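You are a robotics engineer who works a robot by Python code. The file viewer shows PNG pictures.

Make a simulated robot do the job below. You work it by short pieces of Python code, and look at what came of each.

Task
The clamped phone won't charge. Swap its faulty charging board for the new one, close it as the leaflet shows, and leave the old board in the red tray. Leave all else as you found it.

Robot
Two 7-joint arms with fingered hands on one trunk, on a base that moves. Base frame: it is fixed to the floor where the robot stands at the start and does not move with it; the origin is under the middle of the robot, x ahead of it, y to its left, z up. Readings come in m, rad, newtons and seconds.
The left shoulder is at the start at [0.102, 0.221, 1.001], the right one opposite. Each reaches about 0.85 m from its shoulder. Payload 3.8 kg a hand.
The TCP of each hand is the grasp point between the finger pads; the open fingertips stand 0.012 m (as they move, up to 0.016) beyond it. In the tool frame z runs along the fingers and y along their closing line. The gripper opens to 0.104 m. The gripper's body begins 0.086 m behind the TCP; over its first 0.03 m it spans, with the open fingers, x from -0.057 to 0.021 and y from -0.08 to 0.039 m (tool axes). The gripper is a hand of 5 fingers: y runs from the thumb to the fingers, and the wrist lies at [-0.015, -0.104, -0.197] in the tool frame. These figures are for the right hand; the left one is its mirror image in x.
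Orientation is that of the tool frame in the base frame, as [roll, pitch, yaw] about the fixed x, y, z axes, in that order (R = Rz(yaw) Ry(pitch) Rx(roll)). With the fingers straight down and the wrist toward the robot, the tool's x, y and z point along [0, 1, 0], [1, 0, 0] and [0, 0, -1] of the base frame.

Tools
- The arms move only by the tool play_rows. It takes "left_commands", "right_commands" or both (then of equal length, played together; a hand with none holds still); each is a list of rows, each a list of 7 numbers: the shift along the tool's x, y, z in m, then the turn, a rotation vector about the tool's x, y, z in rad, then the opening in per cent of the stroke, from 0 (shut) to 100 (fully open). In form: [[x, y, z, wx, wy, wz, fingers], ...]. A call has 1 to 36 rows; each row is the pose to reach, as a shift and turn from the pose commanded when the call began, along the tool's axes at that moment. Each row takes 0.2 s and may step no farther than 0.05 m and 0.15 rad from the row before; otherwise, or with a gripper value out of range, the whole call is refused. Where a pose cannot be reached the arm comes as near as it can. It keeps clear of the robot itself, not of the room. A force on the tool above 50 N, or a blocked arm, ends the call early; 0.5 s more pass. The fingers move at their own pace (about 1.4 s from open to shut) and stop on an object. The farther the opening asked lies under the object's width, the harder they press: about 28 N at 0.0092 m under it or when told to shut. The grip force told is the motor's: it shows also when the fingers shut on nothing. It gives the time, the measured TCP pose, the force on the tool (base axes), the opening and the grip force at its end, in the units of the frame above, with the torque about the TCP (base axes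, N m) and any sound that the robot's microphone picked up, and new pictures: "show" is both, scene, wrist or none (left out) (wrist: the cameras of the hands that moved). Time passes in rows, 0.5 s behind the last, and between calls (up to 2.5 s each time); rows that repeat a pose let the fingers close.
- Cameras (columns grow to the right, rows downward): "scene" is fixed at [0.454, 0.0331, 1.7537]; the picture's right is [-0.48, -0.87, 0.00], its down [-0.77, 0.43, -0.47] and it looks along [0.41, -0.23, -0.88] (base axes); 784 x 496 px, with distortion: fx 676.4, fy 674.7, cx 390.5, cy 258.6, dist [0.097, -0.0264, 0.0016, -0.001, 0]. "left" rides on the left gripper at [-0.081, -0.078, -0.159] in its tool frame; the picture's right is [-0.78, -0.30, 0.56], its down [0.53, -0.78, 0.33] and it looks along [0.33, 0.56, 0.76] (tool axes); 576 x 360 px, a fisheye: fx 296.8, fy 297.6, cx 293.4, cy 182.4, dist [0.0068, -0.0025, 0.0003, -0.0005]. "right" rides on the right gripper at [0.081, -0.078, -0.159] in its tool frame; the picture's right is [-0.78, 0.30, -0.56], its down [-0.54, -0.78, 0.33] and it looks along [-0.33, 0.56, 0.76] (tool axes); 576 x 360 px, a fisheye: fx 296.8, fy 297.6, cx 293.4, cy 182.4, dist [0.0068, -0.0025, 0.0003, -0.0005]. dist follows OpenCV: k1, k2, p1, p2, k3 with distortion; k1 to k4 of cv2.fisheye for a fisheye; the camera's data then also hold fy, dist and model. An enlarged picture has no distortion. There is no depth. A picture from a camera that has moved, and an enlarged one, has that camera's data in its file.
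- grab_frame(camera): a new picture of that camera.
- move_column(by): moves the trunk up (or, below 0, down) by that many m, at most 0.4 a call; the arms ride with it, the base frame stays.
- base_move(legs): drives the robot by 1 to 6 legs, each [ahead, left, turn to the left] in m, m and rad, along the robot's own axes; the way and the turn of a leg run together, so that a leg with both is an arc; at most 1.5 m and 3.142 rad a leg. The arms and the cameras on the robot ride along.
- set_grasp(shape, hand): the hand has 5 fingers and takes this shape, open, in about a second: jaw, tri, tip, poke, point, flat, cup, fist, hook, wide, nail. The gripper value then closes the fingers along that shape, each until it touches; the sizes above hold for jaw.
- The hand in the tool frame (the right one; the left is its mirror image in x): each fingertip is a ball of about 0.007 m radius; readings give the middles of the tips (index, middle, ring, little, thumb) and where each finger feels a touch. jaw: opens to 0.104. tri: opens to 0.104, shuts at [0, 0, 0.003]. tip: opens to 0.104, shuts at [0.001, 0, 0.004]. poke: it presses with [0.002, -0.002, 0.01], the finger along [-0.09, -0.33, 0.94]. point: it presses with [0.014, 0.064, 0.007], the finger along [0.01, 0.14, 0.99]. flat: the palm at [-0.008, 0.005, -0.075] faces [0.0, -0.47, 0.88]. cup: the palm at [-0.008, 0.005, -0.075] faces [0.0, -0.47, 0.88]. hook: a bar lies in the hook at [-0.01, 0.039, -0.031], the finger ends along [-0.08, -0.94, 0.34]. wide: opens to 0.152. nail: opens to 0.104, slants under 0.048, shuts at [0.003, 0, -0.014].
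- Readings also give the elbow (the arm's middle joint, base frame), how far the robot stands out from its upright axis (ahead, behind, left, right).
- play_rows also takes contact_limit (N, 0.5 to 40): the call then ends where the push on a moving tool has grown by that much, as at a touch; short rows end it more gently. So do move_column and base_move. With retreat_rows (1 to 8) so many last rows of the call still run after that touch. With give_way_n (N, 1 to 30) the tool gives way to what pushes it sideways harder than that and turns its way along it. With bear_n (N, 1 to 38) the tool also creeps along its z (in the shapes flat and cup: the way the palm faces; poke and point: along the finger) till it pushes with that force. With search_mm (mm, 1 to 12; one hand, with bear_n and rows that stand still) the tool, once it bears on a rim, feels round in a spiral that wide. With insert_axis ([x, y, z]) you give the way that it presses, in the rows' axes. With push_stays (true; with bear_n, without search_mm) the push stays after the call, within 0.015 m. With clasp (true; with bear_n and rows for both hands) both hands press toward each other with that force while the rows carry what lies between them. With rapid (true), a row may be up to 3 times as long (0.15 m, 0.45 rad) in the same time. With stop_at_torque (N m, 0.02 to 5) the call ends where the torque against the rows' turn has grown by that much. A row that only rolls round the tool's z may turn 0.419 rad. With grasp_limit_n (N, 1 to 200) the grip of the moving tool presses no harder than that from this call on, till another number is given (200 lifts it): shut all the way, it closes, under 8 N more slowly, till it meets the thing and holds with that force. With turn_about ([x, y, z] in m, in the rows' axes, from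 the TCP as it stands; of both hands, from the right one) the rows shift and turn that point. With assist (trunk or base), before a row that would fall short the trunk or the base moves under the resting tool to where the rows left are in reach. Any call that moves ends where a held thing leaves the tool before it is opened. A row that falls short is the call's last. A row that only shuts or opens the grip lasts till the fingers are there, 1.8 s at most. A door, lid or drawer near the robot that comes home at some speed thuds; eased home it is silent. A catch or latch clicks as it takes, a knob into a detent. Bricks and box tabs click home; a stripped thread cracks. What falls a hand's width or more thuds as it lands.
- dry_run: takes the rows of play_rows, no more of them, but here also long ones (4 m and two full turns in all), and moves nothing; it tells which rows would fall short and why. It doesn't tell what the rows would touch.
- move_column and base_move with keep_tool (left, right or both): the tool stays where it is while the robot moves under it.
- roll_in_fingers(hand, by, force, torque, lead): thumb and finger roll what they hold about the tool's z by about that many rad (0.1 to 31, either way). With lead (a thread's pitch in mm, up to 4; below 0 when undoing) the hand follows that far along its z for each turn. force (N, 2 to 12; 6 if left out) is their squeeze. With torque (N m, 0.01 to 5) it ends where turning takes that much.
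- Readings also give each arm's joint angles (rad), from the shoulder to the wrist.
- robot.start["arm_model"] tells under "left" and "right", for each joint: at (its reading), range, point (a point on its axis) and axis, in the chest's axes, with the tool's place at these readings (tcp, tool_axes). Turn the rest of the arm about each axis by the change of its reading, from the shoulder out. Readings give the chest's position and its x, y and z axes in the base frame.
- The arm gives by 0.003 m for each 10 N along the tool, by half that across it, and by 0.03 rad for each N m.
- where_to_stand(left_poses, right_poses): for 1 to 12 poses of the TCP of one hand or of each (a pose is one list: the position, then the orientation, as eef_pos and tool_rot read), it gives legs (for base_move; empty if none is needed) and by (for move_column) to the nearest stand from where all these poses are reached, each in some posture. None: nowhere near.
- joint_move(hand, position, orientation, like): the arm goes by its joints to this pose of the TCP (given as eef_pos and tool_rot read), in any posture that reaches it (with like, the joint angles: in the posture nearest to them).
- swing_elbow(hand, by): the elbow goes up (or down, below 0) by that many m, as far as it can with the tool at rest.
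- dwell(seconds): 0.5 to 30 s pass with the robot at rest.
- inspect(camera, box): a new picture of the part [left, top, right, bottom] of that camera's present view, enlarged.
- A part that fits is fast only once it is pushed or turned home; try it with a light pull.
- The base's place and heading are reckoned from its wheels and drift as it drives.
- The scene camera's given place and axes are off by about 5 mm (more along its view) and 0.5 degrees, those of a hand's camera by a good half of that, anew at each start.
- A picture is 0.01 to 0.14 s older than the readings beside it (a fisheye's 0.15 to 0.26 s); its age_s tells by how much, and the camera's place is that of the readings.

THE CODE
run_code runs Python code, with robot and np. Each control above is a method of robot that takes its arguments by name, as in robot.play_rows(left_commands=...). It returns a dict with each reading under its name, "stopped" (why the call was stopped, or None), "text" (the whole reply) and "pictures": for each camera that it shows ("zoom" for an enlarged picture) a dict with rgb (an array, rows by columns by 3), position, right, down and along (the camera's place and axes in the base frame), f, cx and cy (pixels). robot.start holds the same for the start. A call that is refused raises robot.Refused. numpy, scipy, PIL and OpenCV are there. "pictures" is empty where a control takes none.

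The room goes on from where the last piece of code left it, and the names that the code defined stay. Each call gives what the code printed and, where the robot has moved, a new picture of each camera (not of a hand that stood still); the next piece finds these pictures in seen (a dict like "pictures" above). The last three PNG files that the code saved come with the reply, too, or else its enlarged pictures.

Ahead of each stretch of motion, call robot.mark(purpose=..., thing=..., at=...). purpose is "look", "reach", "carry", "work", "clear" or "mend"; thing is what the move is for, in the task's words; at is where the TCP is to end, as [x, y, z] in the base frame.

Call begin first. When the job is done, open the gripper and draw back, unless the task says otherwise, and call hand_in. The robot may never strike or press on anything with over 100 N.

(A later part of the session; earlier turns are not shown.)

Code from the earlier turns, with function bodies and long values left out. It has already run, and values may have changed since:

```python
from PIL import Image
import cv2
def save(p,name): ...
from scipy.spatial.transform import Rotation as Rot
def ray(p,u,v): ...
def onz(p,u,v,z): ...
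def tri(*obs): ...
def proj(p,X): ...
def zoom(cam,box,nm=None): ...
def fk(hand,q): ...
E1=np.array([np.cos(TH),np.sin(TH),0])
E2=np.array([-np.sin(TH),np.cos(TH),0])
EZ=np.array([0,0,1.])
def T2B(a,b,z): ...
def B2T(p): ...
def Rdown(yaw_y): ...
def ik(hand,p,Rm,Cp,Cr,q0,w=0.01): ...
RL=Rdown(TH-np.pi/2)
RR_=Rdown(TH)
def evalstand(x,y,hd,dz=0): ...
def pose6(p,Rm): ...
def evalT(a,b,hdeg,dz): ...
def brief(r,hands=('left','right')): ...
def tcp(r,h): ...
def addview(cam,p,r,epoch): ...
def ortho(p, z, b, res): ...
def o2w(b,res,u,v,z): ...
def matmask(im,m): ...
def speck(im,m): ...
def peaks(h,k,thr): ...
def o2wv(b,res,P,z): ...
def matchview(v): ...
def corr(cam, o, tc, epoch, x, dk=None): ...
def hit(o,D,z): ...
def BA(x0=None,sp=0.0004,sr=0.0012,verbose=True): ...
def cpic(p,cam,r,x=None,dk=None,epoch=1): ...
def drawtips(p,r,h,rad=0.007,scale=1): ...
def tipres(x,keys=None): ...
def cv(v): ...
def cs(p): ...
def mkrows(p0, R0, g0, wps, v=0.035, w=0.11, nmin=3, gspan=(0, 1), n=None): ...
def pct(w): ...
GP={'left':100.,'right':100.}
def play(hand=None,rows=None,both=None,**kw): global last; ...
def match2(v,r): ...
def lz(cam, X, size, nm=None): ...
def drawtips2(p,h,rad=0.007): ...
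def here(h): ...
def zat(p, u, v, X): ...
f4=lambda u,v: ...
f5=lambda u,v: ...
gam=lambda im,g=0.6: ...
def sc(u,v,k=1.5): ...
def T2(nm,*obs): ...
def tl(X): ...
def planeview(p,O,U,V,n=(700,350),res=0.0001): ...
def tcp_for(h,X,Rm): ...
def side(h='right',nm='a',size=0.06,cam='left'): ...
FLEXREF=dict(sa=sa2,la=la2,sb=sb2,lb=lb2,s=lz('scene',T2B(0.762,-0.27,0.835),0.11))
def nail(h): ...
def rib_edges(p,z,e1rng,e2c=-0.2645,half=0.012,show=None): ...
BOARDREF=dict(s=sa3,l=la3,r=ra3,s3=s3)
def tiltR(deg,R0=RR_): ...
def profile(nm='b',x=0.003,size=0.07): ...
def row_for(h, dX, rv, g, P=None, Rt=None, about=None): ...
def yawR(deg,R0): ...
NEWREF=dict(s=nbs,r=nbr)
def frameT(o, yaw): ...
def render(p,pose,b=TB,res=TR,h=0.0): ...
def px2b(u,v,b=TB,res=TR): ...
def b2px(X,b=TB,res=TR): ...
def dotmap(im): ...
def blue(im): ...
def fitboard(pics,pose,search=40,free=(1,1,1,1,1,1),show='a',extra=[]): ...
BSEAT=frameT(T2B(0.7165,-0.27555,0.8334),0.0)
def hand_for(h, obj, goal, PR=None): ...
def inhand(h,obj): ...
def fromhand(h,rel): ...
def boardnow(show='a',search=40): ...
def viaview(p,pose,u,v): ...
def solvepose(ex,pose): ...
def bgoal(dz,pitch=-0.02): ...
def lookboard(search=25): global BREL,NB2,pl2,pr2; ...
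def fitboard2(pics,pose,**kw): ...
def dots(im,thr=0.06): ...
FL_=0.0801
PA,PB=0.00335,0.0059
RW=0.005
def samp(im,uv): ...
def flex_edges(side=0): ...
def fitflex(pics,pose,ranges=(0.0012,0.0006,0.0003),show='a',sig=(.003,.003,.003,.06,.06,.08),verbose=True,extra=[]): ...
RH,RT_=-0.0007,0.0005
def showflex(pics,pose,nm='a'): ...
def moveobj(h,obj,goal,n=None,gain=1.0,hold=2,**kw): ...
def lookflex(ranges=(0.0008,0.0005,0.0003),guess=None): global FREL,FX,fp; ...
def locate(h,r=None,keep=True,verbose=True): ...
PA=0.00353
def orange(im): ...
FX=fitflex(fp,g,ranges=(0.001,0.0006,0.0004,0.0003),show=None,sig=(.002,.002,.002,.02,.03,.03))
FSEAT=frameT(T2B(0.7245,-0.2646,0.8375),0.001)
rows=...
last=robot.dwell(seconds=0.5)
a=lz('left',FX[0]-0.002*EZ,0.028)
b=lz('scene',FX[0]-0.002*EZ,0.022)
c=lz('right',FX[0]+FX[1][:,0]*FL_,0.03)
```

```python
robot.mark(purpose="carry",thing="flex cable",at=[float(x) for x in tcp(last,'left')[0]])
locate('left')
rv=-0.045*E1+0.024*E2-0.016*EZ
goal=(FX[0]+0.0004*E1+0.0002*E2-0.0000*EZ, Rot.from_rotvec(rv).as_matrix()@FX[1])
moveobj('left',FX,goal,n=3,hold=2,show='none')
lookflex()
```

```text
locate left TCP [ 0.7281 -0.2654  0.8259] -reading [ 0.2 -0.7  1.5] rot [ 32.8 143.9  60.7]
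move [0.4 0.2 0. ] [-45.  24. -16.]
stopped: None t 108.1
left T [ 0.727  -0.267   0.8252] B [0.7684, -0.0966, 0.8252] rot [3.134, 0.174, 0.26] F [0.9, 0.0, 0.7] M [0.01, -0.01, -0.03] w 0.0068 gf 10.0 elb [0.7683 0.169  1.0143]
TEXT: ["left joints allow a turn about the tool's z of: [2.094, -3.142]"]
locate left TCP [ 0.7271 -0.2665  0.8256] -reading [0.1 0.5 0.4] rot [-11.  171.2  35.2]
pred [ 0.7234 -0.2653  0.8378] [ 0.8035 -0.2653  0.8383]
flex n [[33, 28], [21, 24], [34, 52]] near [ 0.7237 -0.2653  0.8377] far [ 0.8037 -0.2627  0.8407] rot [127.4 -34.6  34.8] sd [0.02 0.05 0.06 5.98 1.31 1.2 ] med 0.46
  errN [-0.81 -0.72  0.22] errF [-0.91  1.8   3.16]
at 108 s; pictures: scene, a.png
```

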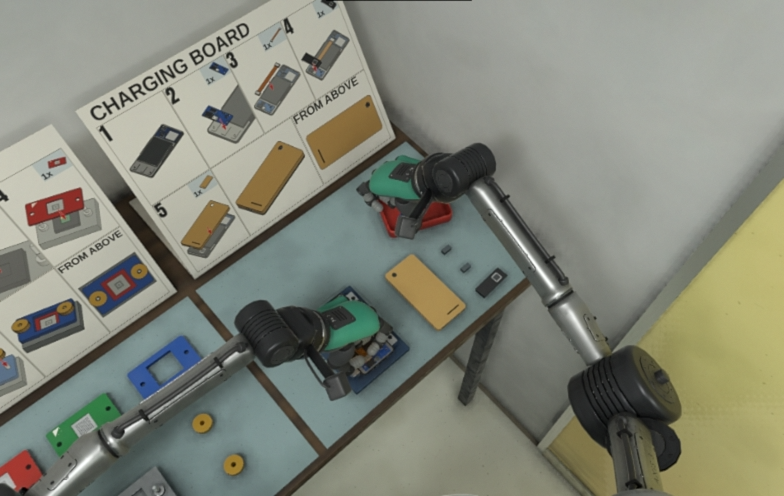

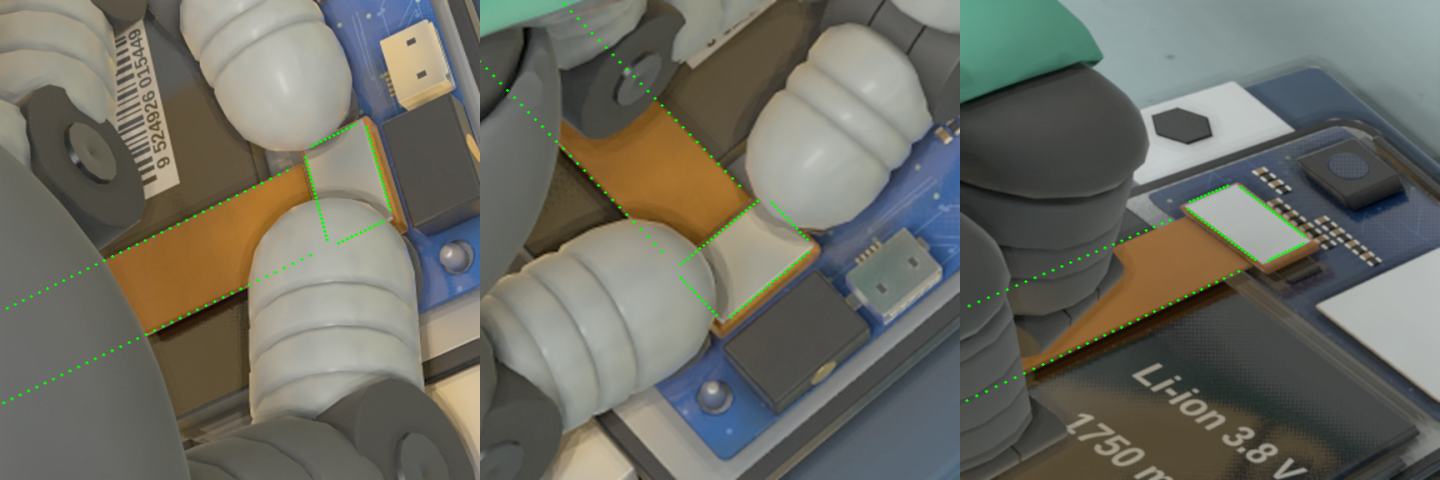

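```python
locate('left'); locate('right',keep=False,verbose=False)
a=lz('left',FX[0],0.028); b=lz('scene',FX[0],0.028); c=lz('right',FX[0]+FX[1][:,0]*FL_,0.028); d=lz('right',FX[0]+FX[1][:,0]*0.02,0.08)
def sq(p,s=700):
    im=p['rgb']; h,w=im.shape[:2]; m=min(h,w); im=im[(h-m)//2:(h-m)//2+m,(w-m)//2:(w-m)//2+m]
    return gam(cv2.resize(im,(s,s),interpolation=cv2.INTER_CUBIC),0.6)
Image.fromarray(np.hstack([sq(a),sq(b)])).save('a.png'); Image.fromarray(np.hstack([sq(c),sq(d)])).save('b.png')
print(last['left_touch'],last['left_fingertips'],last.get('left_mean force'),last['left_moment'])
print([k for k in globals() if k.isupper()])
```

```text
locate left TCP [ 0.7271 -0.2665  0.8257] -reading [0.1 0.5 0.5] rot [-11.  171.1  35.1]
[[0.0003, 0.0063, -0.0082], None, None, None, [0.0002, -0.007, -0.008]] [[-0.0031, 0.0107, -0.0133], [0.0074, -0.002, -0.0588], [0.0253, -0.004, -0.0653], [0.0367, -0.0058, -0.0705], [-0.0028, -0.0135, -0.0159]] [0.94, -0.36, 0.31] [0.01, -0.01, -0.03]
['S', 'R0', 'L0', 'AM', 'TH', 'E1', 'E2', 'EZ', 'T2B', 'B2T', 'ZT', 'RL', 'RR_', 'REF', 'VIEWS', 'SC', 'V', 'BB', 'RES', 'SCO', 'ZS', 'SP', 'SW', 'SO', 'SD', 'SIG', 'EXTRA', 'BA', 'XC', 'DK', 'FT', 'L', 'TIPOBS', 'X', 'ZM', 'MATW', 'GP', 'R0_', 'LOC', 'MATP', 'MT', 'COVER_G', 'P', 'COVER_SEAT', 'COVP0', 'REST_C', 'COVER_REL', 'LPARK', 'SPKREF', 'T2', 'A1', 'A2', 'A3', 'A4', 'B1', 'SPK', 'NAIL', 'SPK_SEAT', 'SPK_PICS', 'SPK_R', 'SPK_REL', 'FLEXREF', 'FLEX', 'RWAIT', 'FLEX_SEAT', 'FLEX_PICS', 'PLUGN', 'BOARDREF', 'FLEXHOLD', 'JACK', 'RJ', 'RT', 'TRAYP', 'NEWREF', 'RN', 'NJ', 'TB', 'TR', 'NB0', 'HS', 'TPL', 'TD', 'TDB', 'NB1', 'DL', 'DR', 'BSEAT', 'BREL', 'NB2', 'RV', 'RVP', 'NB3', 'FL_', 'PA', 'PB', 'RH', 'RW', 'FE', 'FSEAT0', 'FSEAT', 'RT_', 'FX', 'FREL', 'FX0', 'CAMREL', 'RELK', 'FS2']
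at 108 s; pictures: a.png, b.png
```

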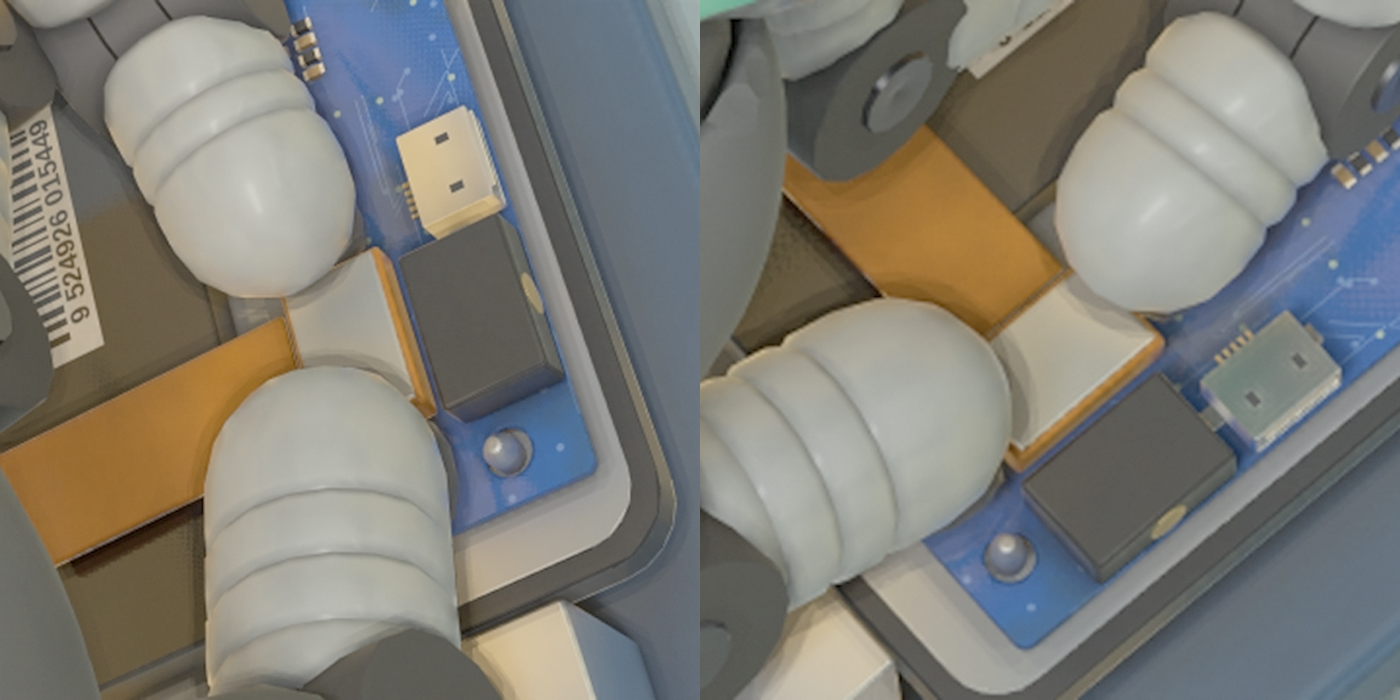

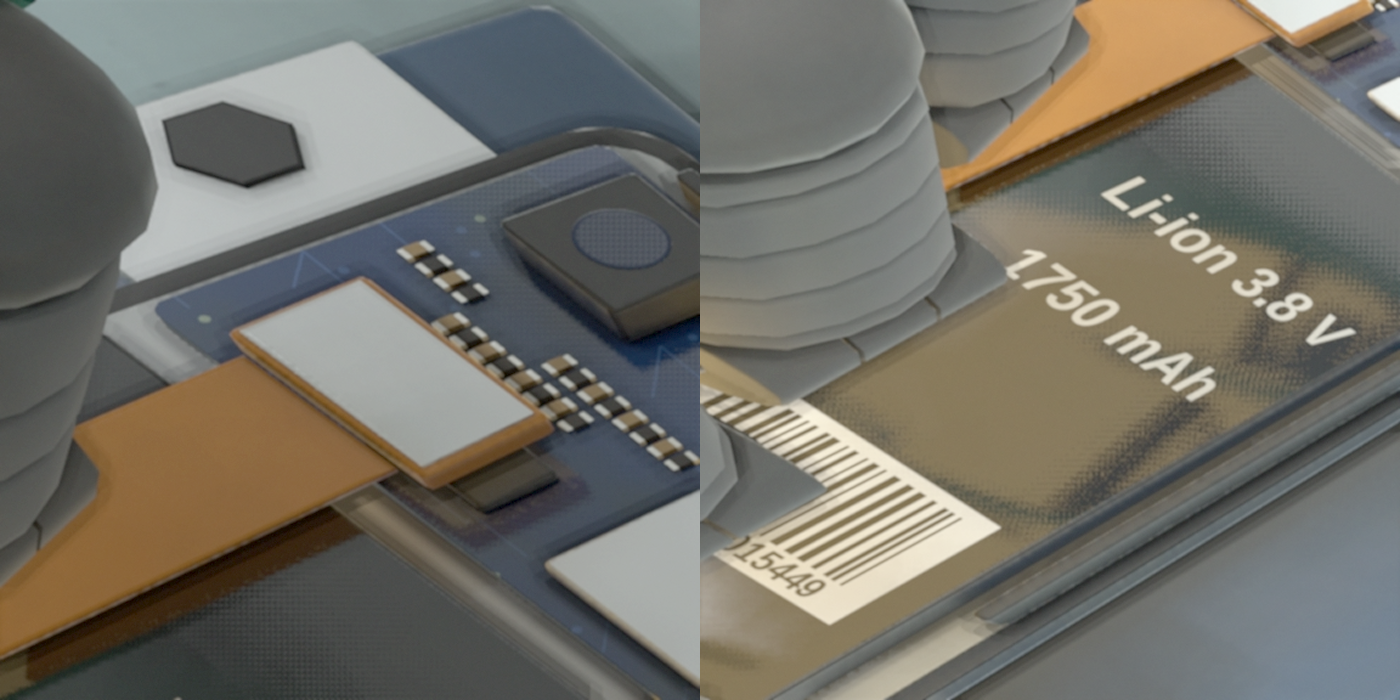

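```python
locate('left',verbose=False)
rv=-0.05*E1+0.0*E2-0.005*EZ
goal=(FX[0]+0.0008*E1+0.0007*E2+0.0005*EZ, Rot.from_rotvec(rv).as_matrix()@FX[1])
moveobj('left',FX,goal,n=3,hold=2,show='none')
lookflex()
```

```text
move [0.8 0.7 0.5] [-50.  -0.  -5.]
stopped: None t 109.2
left T [ 0.7278 -0.2662  0.8243] B [0.769, -0.0957, 0.8243] rot [3.084, 0.168, 0.251] F [-0.5, -1.0, 1.2] M [-0.02, 0.02, 0.03] w 0.0067 gf 9.9 elb [0.7665 0.1804 1.0086]
TEXT: ["left joints allow a turn about the tool's z of: [2.618, -2.967]"]
locate left TCP [ 0.7276 -0.2655  0.8255] -reading [-0.1  0.7  1.2] rot [-58.  166.9  29.3]
pred [ 0.7241 -0.2637  0.8375] [ 0.8041 -0.2611  0.8407]
flex n [[33, 30], [20, 28], [38, 52]] near [ 0.7243 -0.2635  0.8375] far [ 0.8043 -0.2639  0.8406] rot [ 69.  -38.8  -3. ] sd [0.02 0.04 0.06 6.41 1.32 1.17] med 0.46
  errN [-0.21  1.06 -0.02] errF [-0.27  0.63  3.07]
at 109 s; pictures: scene, a.png
```

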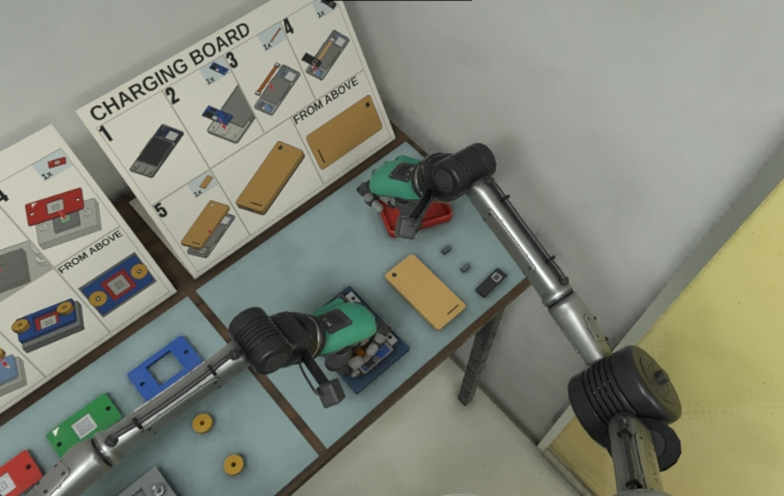

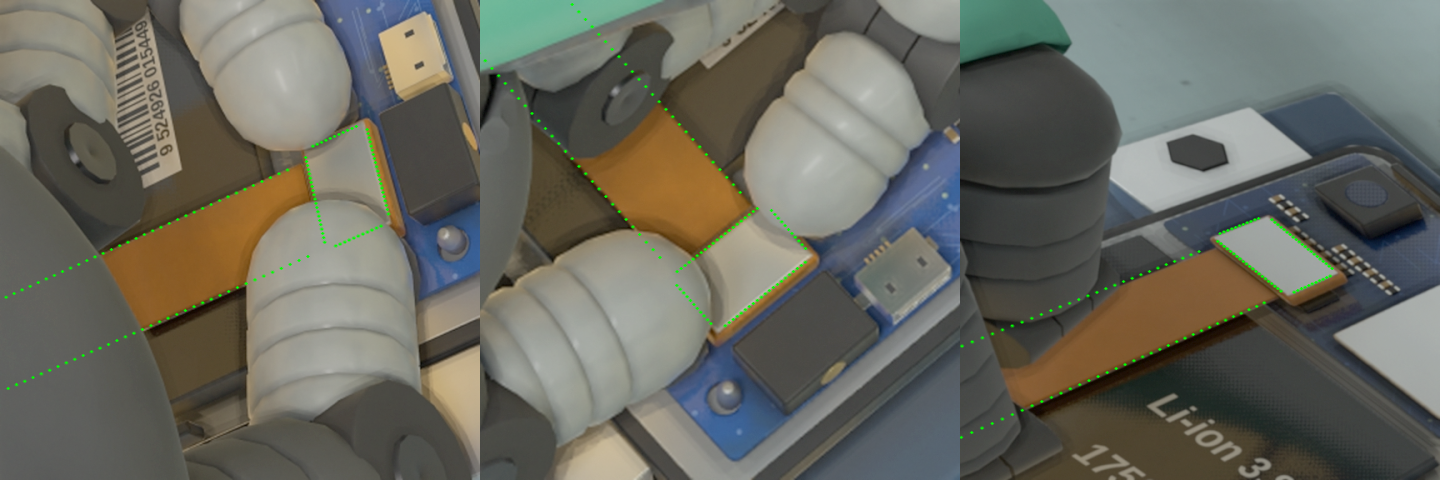

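```python
def desc(x,d=0):
    if isinstance(x,dict):
        if 'rgb' in x: return ('pic',x['rgb'].shape,B2T(np.array(x['position'])))
        return {k:desc(v,d+1) for k,v in x.items()}
    if isinstance(x,(list,tuple)): return [desc(v,d+1) for v in x]
    return type(x)
for nm in ['FLEXREF','FLEX_PICS','BOARDREF','NEWREF','FLEXHOLD','FS2']:
    print(nm,desc(globals()[nm]))
print(PA,PB,RH,RW,RT_,FL_)
```

```text
FLEXREF {'sa': ('pic', (501, 784, 3), array([ 0.4491, -0.0705,  1.7534])), 'la': ('pic', (576, 576, 3), array([ 0.713 , -0.0238,  1.0287])), 'sb': ('pic', (501, 784, 3), array([ 0.4491, -0.0705,  1.7534])), 'lb': ('pic', (576, 576, 3), array([ 0.713 , -0.0238,  1.0287])), 's': ('pic', (501, 784, 3), array([ 0.4491, -0.0705,  1.7534])), 'own': ('pic', (576, 576, 3), array([ 0.6864, -0.1879,  0.9801]))}
FLEX_PICS [('pic', (576, 576, 3), array([ 0.612 , -0.3461,  1.0345])), ('pic', (576, 576, 3), array([ 0.6469, -0.1857,  0.9789]))]
BOARDREF {'s': ('pic', (501, 784, 3), array([ 0.4491, -0.0705,  1.7534])), 'l': ('pic', (576, 576, 3), array([ 0.7124, -0.0451,  0.9801])), 'r': ('pic', (576, 576, 3), array([ 0.6123, -0.3457,  1.0345])), 's3': ('pic', (501, 784, 3), array([ 0.4491, -0.0705,  1.7534]))}
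NEWREF {'s': ('pic', (501, 784, 3), array([ 0.4491, -0.0705,  1.7534])), 'r': ('pic', (576, 576, 3), array([ 0.7989, -0.4221,  0.9788]))}
FLEXHOLD ('pic', (576, 576, 3), array([ 0.7124, -0.0451,  0.9801]))
FS2 [<class 'numpy.ndarray'>, <class 'numpy.ndarray'>]
0.00353 0.0059 -0.0007 0.005 0.0005 0.0801
at 109 s; pictures: none, as the robot has not moved
```

```python
def crop(p,X,size,s=470):
    u,v=proj(p,X)[0]; r=size/np.linalg.norm(X-p['position'])*p['f']/2
    M=np.array([[2*r/s,0,u-r],[0,2*r/s,v-r]])
    return gam(cv2.warpAffine(np.ascontiguousarray(p['rgb']),M,(s,s),flags=cv2.INTER_CUBIC|cv2.WARP_INVERSE_MAP),0.55)
XF=T2B(0.8046,-0.2645,0.836); XN=T2B(0.7245,-0.2646,0.836)
Image.fromarray(np.vstack([np.hstack([crop(FLEXREF['sb'],XF,0.028),crop(FLEXREF['lb'],XF,0.028),crop(FLEXREF['la'],XN,0.028)]),np.hstack([crop(BOARDREF['s'],XN,0.028),crop(BOARDREF['l'],XN,0.028),crop(NEWREF['r'],BSEAT[0]*0+NEWREF['r']['position']+NEWREF['r']['along']*0.17,0.06)])])).save('a.png')
locate('right',keep=False,verbose=False)
c=lz('right',FX[0]+FX[1][:,0]*FL_,0.03)
Image.fromarray(sq(c,900)).save('b.png'); print(B2T(c['position']))
```

```text
[ 0.7706 -0.3738  1.0214]
at 109 s; pictures: a.png, b.png
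```

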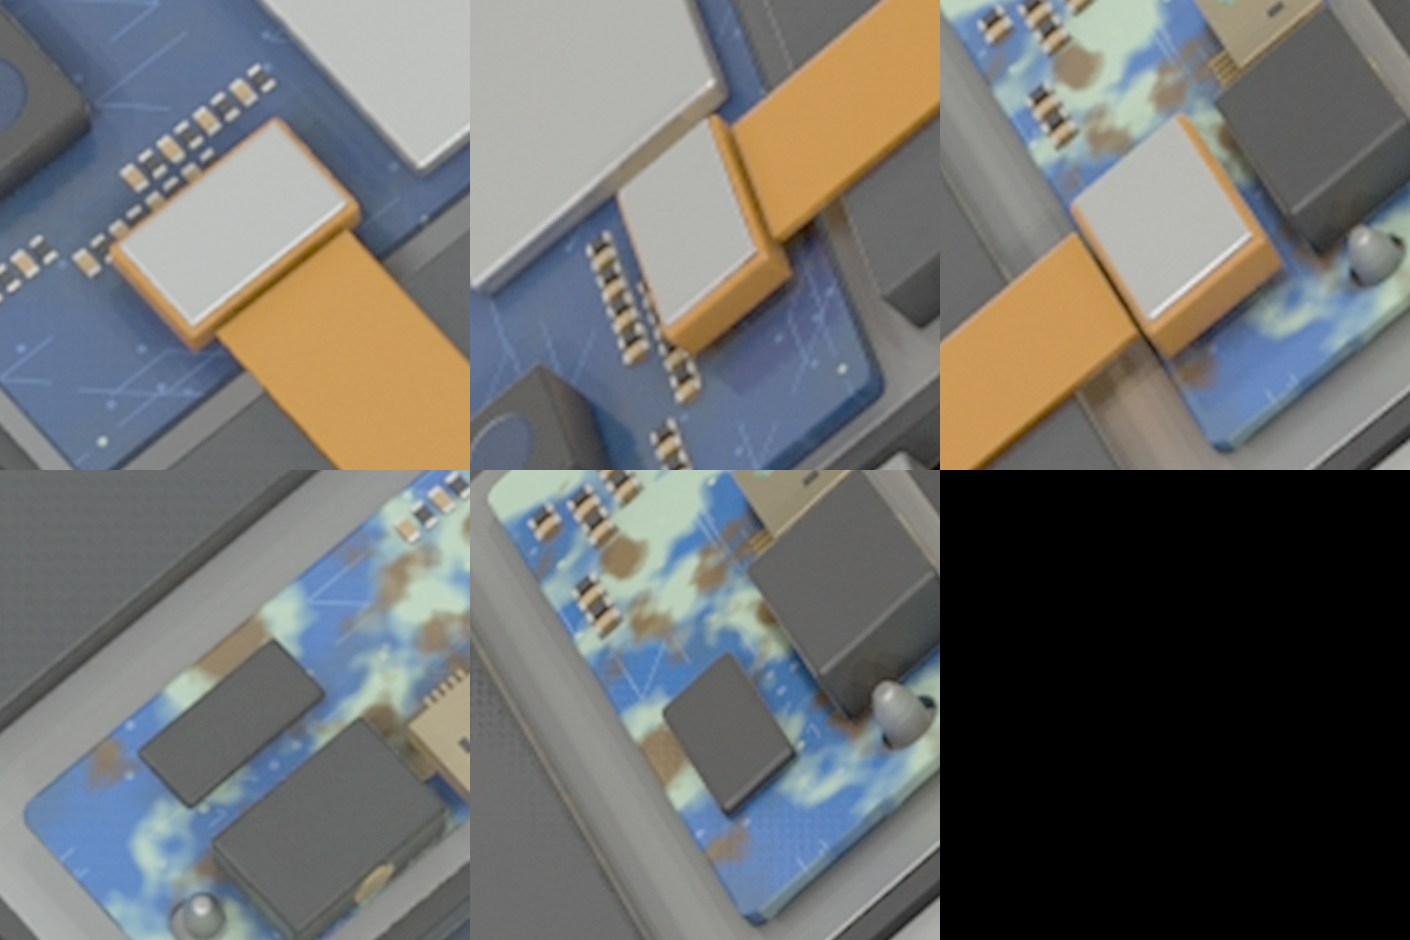

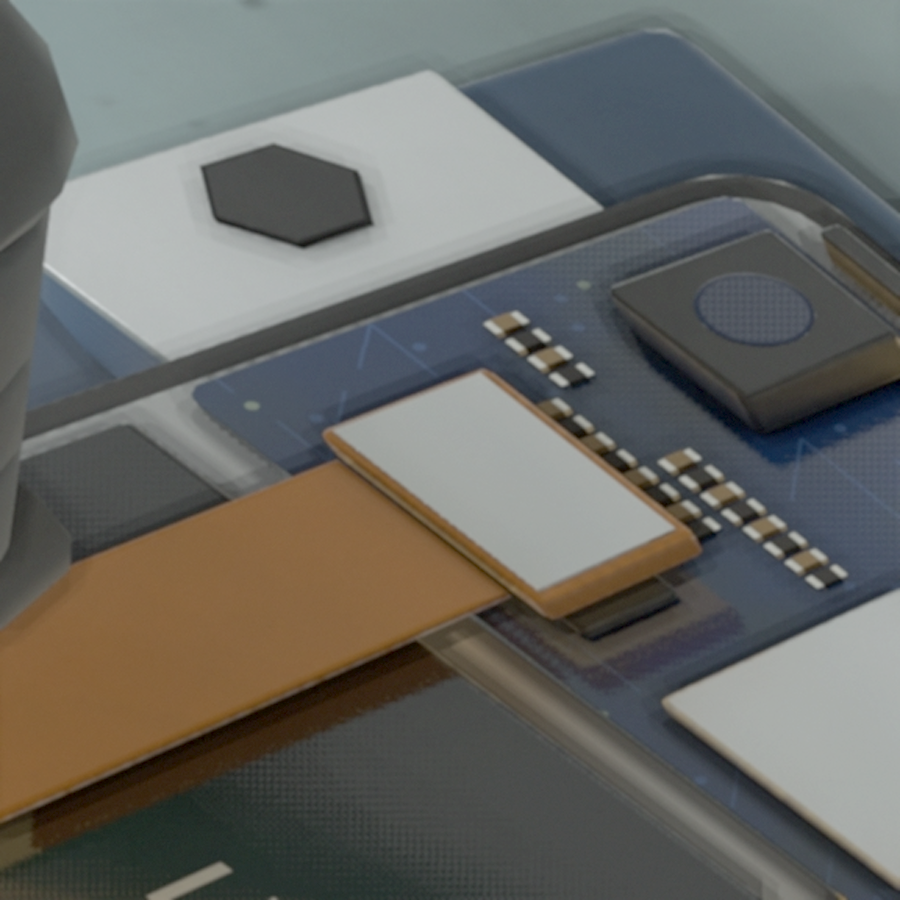

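```python
locate('left',verbose=False)
rv=0.0*E1+0.0*E2+0.0*EZ
goal=(FX[0]+0.0002*E1-0.0008*E2+0.0004*EZ, Rot.from_rotvec(rv).as_matrix()@FX[1])
moveobj('left',FX,goal,n=2,hold=2,show='none')
lookflex()
```

```text
move [ 0.2 -0.8  0.4] [0. 0. 0.]
stopped: None t 110.4
left T [ 0.7299 -0.2671  0.8237] B [0.7713, -0.0961, 0.8237] rot [3.087, 0.17, 0.252] F [0.3, -0.2, -0.4] M [0.05, 0.03, -0.03] w 0.0069 gf 10.0 elb [0.7674 0.1791 1.0112]
TEXT: ["left joints allow a turn about the tool's z of: [2.618, -2.967]"]
locate left TCP [ 0.7282 -0.2671  0.8257] -reading [-1.7  0.   2. ] rot [-56.7 167.3  30.7]
pred [ 0.7249 -0.2652  0.8377] [ 0.8049 -0.2654  0.8408]
flex n [[33, 28], [26, 35], [35, 52]] near [ 0.7246 -0.2652  0.8378] far [ 0.8047 -0.2628  0.841 ] rot [ 59.9 -38.4  31.2] sd [0.02 0.04 0.06 5.93 1.23 1.03] med 0.4
  errN [ 0.15 -0.56  0.31] errF [0.05 1.76 3.46]
at 110 s; pictures: scene, a.png
```

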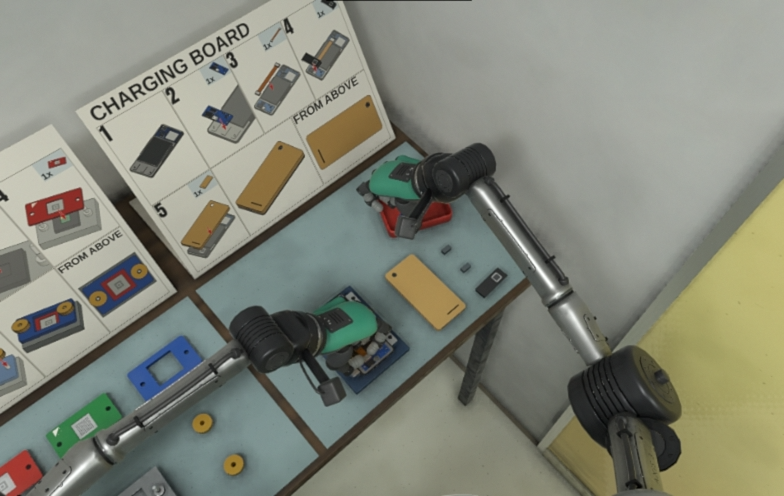

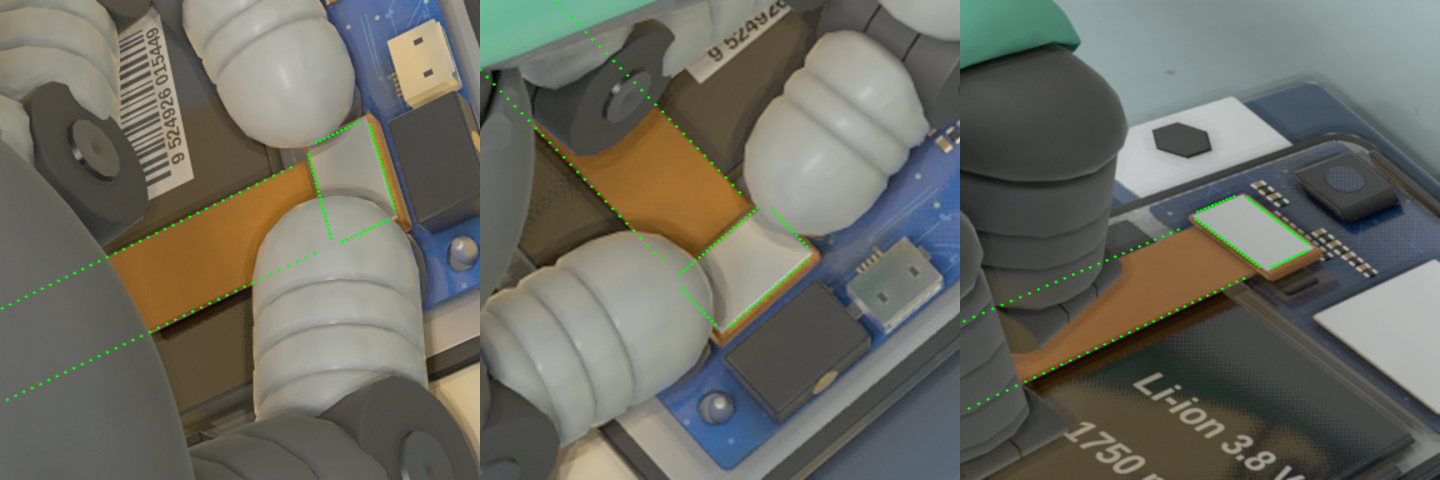

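```python
locate('left'); locate('right',keep=False,verbose=False)
g=FX
fp=[lz('left',g[0]+0.012*E1,0.045),lz('scene',g[0]+0.003*E1,0.03),lz('right',g[0]+g[1][:,0]*(FL_-0.010),0.04)]
for dz,dy in [(0,0),(-0.01,0),(0,-0.01),(0.015,-0.015),(0.03,-0.0)]:
    g2=(g[0],Rot.from_rotvec(dz*E2+dy*EZ).as_matrix()@g[1])
    F_=fitflex(fp,g2,ranges=(0.0012,0.0006,0.0003),show=None,sig=(.001,.001,.001,.05,.05,.05))
    print('  errN',np.round(B2T(F_[0]-FSEAT[0])*1000,2),'errF',np.round(B2T(F_[0]+F_[1][:,0]*FL_-FSEAT[0]-FSEAT[1][:,0]*FL_)*1000,2))
p=fp[2]; k=1000/p['rgb'].shape[0]; im=gam(cv2.resize(p['rgb'],None,fx=k,fy=k,interpolation=cv2.INTER_CUBIC),0.55).copy()
o,A=F_; W=o+np.array([e[0] for e in flex_edges(-1)])@A.T
for u,v in proj(p,W):
    if 0<u<2000 and 0<v<2000: cv2.circle(im,(int(((u+.5)*k-.5)*16),int(((v+.5)*k-.5)*16)),20,(0,255,0),-1,cv2.LINE_AA,4)
Image.fromarray(im).save('a.png')
```

```text
locate left TCP [ 0.7282 -0.2671  0.8258] -reading [-1.7  0.1  2.1] rot [-56.6 167.2  30.7]
flex n [[33, 29], [26, 36], [35, 53]] near [ 0.7246 -0.2652  0.8378] far [ 0.8047 -0.2628  0.8409] rot [ 60.2 -37.9  30.8] sd [0.02 0.04 0.06 6.18 1.24 1.08] med 0.42
  errN [ 0.15 -0.55  0.33] errF [0.05 1.74 3.44]
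flex n [[33, 29], [26, 36], [35, 53]] near [ 0.7246 -0.2652  0.8378] far [ 0.8047 -0.2628  0.8409] rot [ 60.1 -38.   30.8] sd [0.02 0.04 0.06 6.19 1.24 1.08] med 0.42
  errN [ 0.15 -0.55  0.33] errF [0.05 1.74 3.44]
flex n [[33, 29], [26, 36], [35, 53]] near [ 0.7246 -0.2652  0.8378] far [ 0.8047 -0.2628  0.8409] rot [ 60.1 -38.   30.8] sd [0.02 0.04 0.06 6.18 1.24 1.08] med 0.4
  errN [ 0.15 -0.55  0.33] errF [0.05 1.74 3.45]
flex n [[33, 29], [26, 36], [35, 53]] near [ 0.7246 -0.2652  0.8378] far [ 0.8047 -0.2628  0.8409] rot [ 60.1 -38.   30.8] sd [0.02 0.04 0.06 6.16 1.24 1.08] med 0.4
  errN [ 0.15 -0.56  0.33] errF [0.05 1.74 3.45]
flex n [[33, 29], [26, 36], [35, 53]] near [ 0.7246 -0.2652  0.8378] far [ 0.8047 -0.2628  0.8409] rot [ 60.2 -38.   30.8] sd [0.02 0.04 0.06 6.18 1.24 1.09] med 0.41
  errN [ 0.15 -0.56  0.33] errF [0.05 1.74 3.44]
at 110 s; pictures: a.png
```

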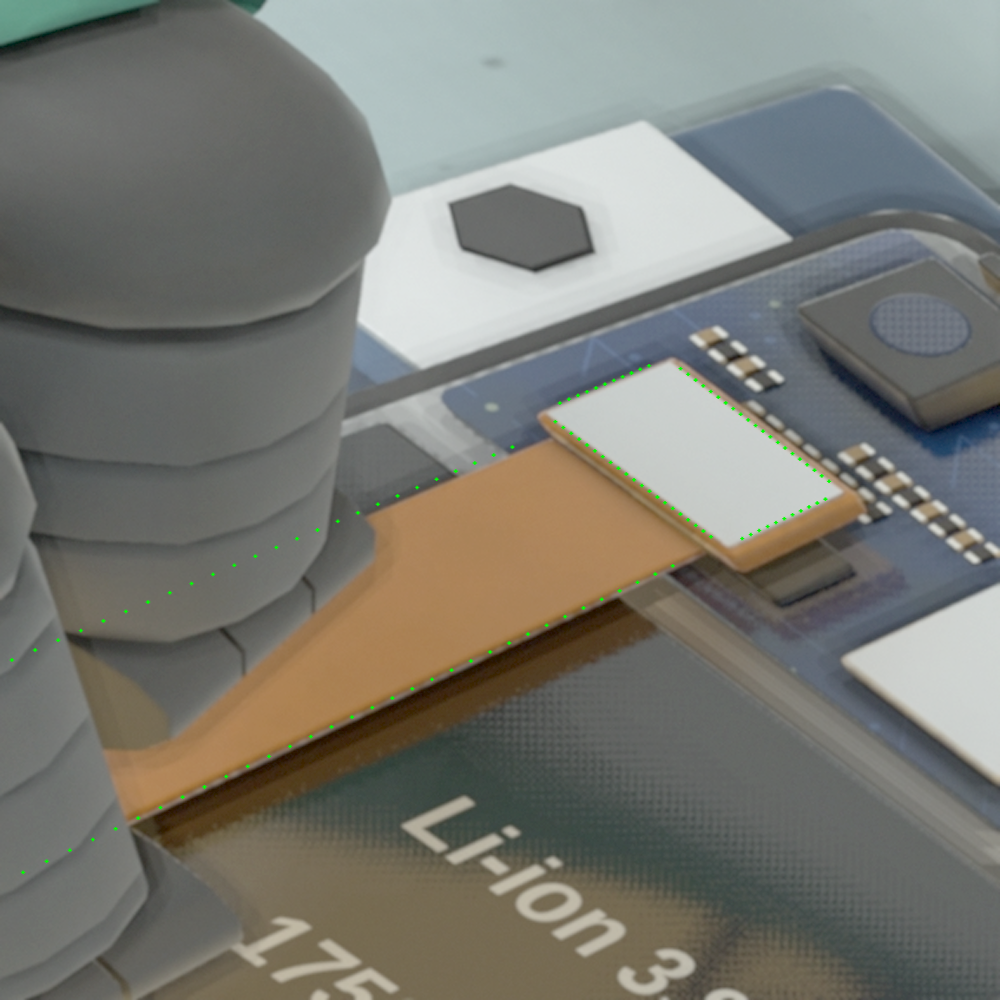

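```python
locate('left',verbose=False)
FX=F_; FREL=inhand('left',FX)
rv=0.0*E1+0.030*E2-0.020*EZ
goal=(FX[0]+0.0*E1+0.0003*E2+0.0002*EZ, Rot.from_rotvec(rv).as_matrix()@FX[1])
moveobj('left',FX,goal,n=3,hold=2,show='none')
lookflex(ranges=(0.0012,0.0006,0.0003))
```

```text
move [-0.   0.3  0.2] [  0.  30. -20.]
stopped: None t 111.5
left T [ 0.7288 -0.2668  0.8245] B [0.7701, -0.096, 0.8245] rot [3.082, 0.203, 0.23] F [-0.4, -1.0, 0.9] M [0.0, 0.0, -0.04] w 0.0065 gf 10.2 elb [0.7652 0.1825 1.0064]
TEXT: ["left joints allow a turn about the tool's z of: [2.094, -3.142]"]
locate left TCP [ 0.7286 -0.2669  0.826 ] -reading [-0.1 -0.2  1.5] rot [-59.3 199.9  10.5]
pred [ 0.7255 -0.2649  0.8382] [ 0.8056 -0.2642  0.8387]
flex n [[33, 32], [28, 37], [33, 52]] near [ 0.725  -0.2641  0.8376] far [ 0.805  -0.2654  0.8406] rot [-19.9 -36.7 -16.9] sd [0.02 0.04 0.06 7.17 1.31 1.18] med 0.41
  errN [0.51 0.49 0.11] errF [ 0.44 -0.91  3.06]
at 117 s; pictures: scene, a.png
```

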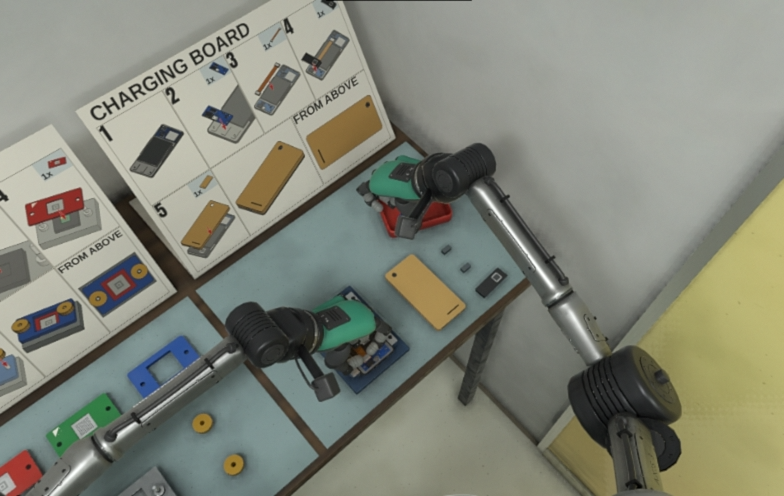

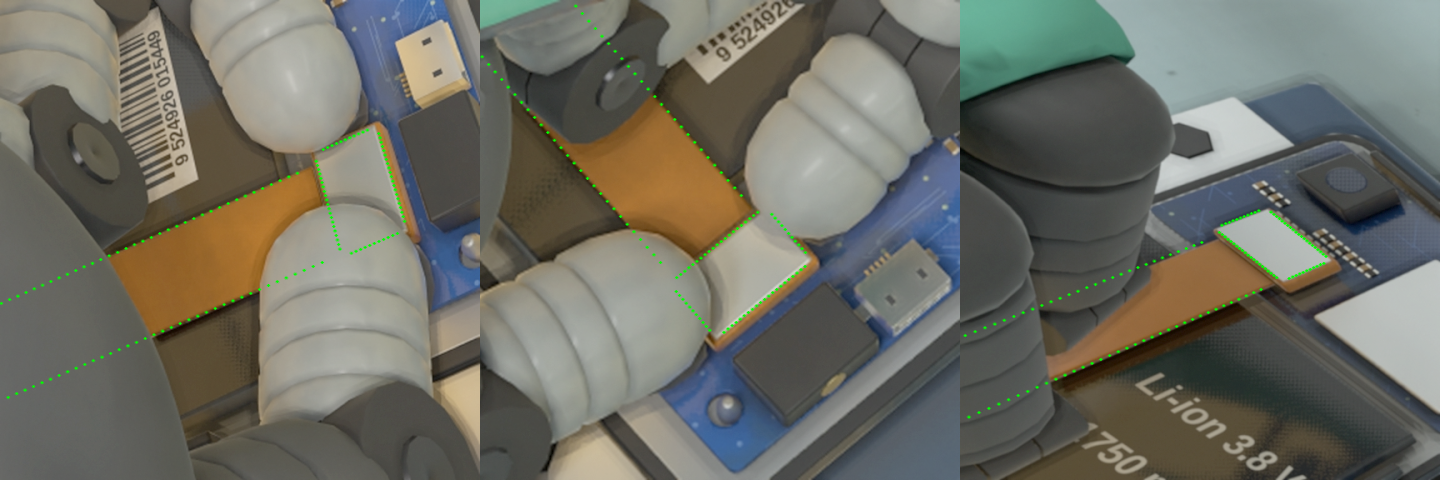

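```python
locate('left',verbose=False)
P,Rt=here('left')
robot.mark(purpose="clear",thing="flex cable",at=[float(x) for x in P])
g=pct(0.014)
rows=[row_for('left',0*EZ,np.zeros(3),g) for i in range(3)]
play('left',rows,show='none')
def seeflex(guess,cams=None,ranges=(0.0015,0.0008,0.0004)):
    global FX,fp
    locate('left'); locate('right',keep=False,verbose=False)
    g=guess
    fp=[lz('left',g[0]+0.012*E1,0.045),lz('scene',g[0]+0.003*E1,0.03),lz('right',g[0]+g[1][:,0]*(FL_-0.005),0.045)] if cams is None else [lz(c,g[0]+g[1][:,0]*a,s) for c,a,s in cams]
    FX=fitflex(fp,g,ranges=ranges,show=None,sig=(.001,.001,.001,.03,.03,.03)); showflex(fp[:3],FX)
    print('  errN',np.round(B2T(FX[0]-FSEAT[0])*1000,2),'errF',np.round(B2T(FX[0]+FX[1][:,0]*FL_-FSEAT[0]-FSEAT[1][:,0]*FL_)*1000,2))
seeflex((FX[0],Rot.from_rotvec(-0.017*EZ).as_matrix()@FSEAT[1]))
```

```text
stopped: None t 118.5
left T [ 0.7288 -0.2668  0.8241] B [0.7701, -0.096, 0.8241] rot [3.082, 0.203, 0.23] F [0.1, -0.3, 0.5] M [0.05, 0.03, 0.0] w 0.0147 gf 0.1 elb [0.7652 0.1825 1.0064]
TEXT: ["left joints allow a turn about the tool's z of: [2.094, -3.142]"]
locate left TCP [ 0.7286 -0.267   0.8257] -reading [-0.1 -0.2  1.6] rot [-59.2 200.5  10.5]
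flex n [[34, 40], [31, 56], [7, 53]] near [ 0.725  -0.2645  0.8384] far [ 0.8051 -0.2651  0.8389] rot [20.3 -6.3 -7.5] sd [0.02 0.03 0.06 6.34 1.01 0.88] med 0.38
  errN [0.47 0.14 0.85] errF [ 0.47 -0.54  1.35]
at 118 s; pictures: scene, left, a.png
```

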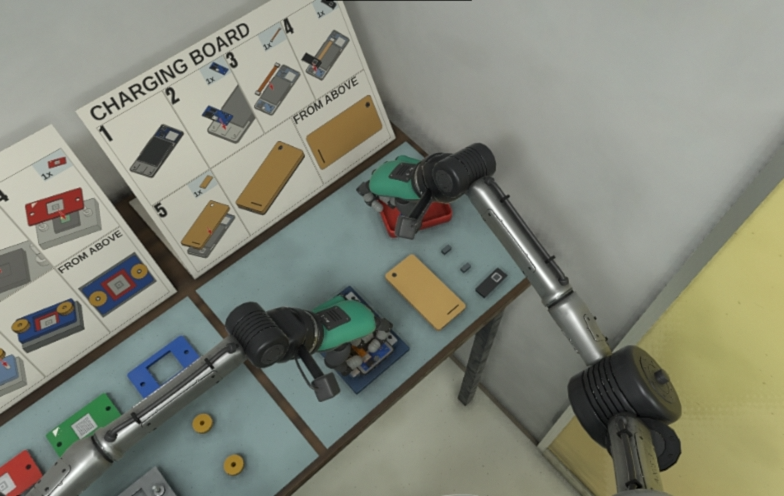

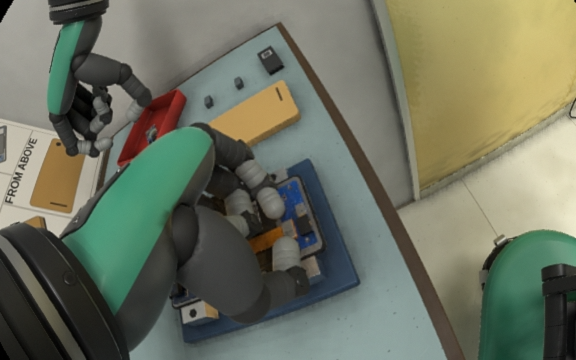

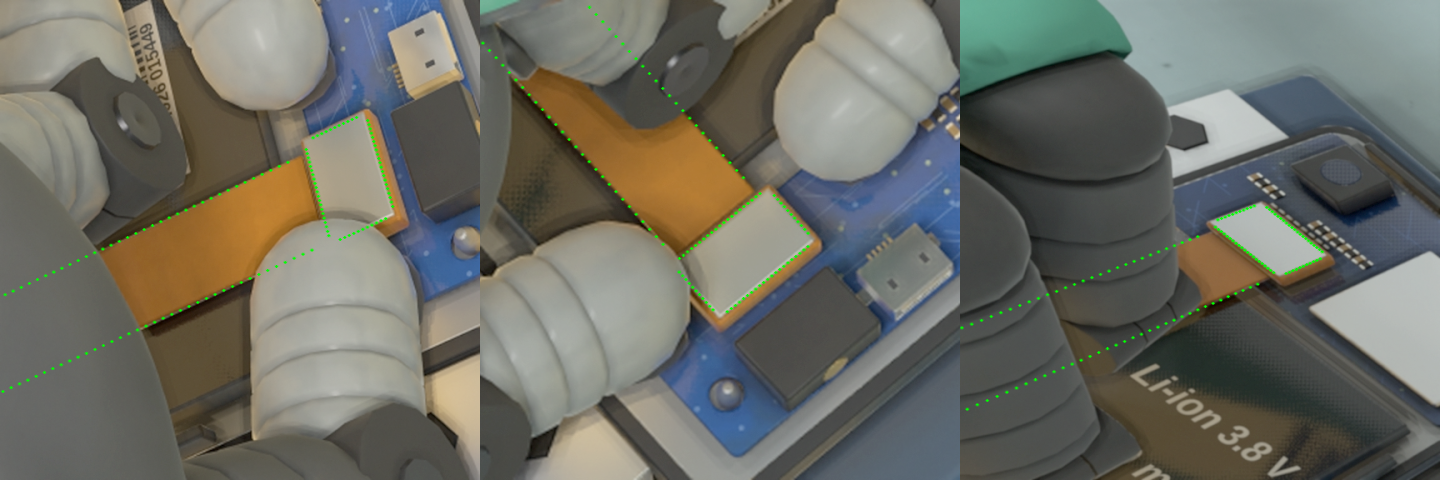

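```python
locate('left',verbose=False); Pl,Rl=here('left')
locate('right',keep=False); Pr,Rr=here('right')
FREST=FX
mid=FX[0]+FX[1][:,0]*FL_/2
LP=T2B(0.795,-0.11,0.85)
RH_=mid+RR_@np.array([-0.002,0,0])+ (0.010+0.007)*EZ
print(B2T(RH_))
n=17
rl=mkrows(Pl,Rl,GP['left'],[(Pl+0.035*EZ,Rl,0),(T2B(0.77,-0.19,0.885),RL,0),(LP,RL,GP['left'])],n=n-3); rl+= [rl[-1]]*3
rr=mkrows(Pr,Rr,GP['right'],[(T2B(0.83,-0.38,0.885),Rr,0),(RH_+0.025*EZ,RR_,0),(RH_,RR_,pct(0.066))],n=n-4,gspan=(0.05,0.7)); rr=[[0,0,0,0,0,0,GP['right']]]*2+rr+[rr[-1]]*2
def steps(rows):
    a=np.vstack([np.zeros(6),np.array(rows)[:,:6]]); d=np.diff(a,axis=0); return np.round(np.linalg.norm(d[:,:3],axis=1),3),np.round(np.linalg.norm(d[:,3:],axis=1),3)
print(steps(rl),steps(rr))
print(robot.dry_run(left_commands=rl,right_commands=rr)['text'])
```

```text
locate right TCP [ 0.8643 -0.4364  0.861 ] -reading [-2.4  0.6  1.9] rot [ -3.4  -0.3 212.4]
[ 0.765  -0.2668  0.8556]
(array([0.004, 0.011, 0.016, 0.017, 0.018, 0.018, 0.018, 0.018, 0.018, 0.018, 0.017, 0.016, 0.011, 0.004, 0.   , 0.   , 0.   ]), array([0.   , 0.005, 0.019, 0.033, 0.039, 0.037, 0.027, 0.019, 0.013, 0.009, 0.005, 0.003, 0.001, 0.   , 0.   , 0.   , 0.   ])) (array([0.   , 0.   , 0.005, 0.013, 0.018, 0.02 , 0.02 , 0.02 , 0.02 , 0.02 , 0.02 , 0.02 , 0.018, 0.013, 0.005, 0.   , 0.   ]), array([0.   , 0.   , 0.   , 0.002, 0.006, 0.01 , 0.015, 0.02 , 0.025, 0.03 , 0.032, 0.032, 0.027, 0.012, 0.001, 0.   , 0.   ]))
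every row is in reach
left fingertips at the last pose, as now bent (base frame): [[0.8, 0.057, 0.863], [0.808, 0.078, 0.897], [0.823, 0.083, 0.905], [0.834, 0.088, 0.911], [0.794, 0.086, 0.864]]
right fingertips at the last pose, as now bent (base frame): [[0.829, -0.081, 0.868], [0.805, -0.097, 0.903], [0.806, -0.114, 0.91], [0.808, -0.126, 0.916], [0.784, -0.091, 0.87]]
at 118 s; pictures: scene, 1223_zoom.png, 1224_zoom.png, 1225_zoom.png
```

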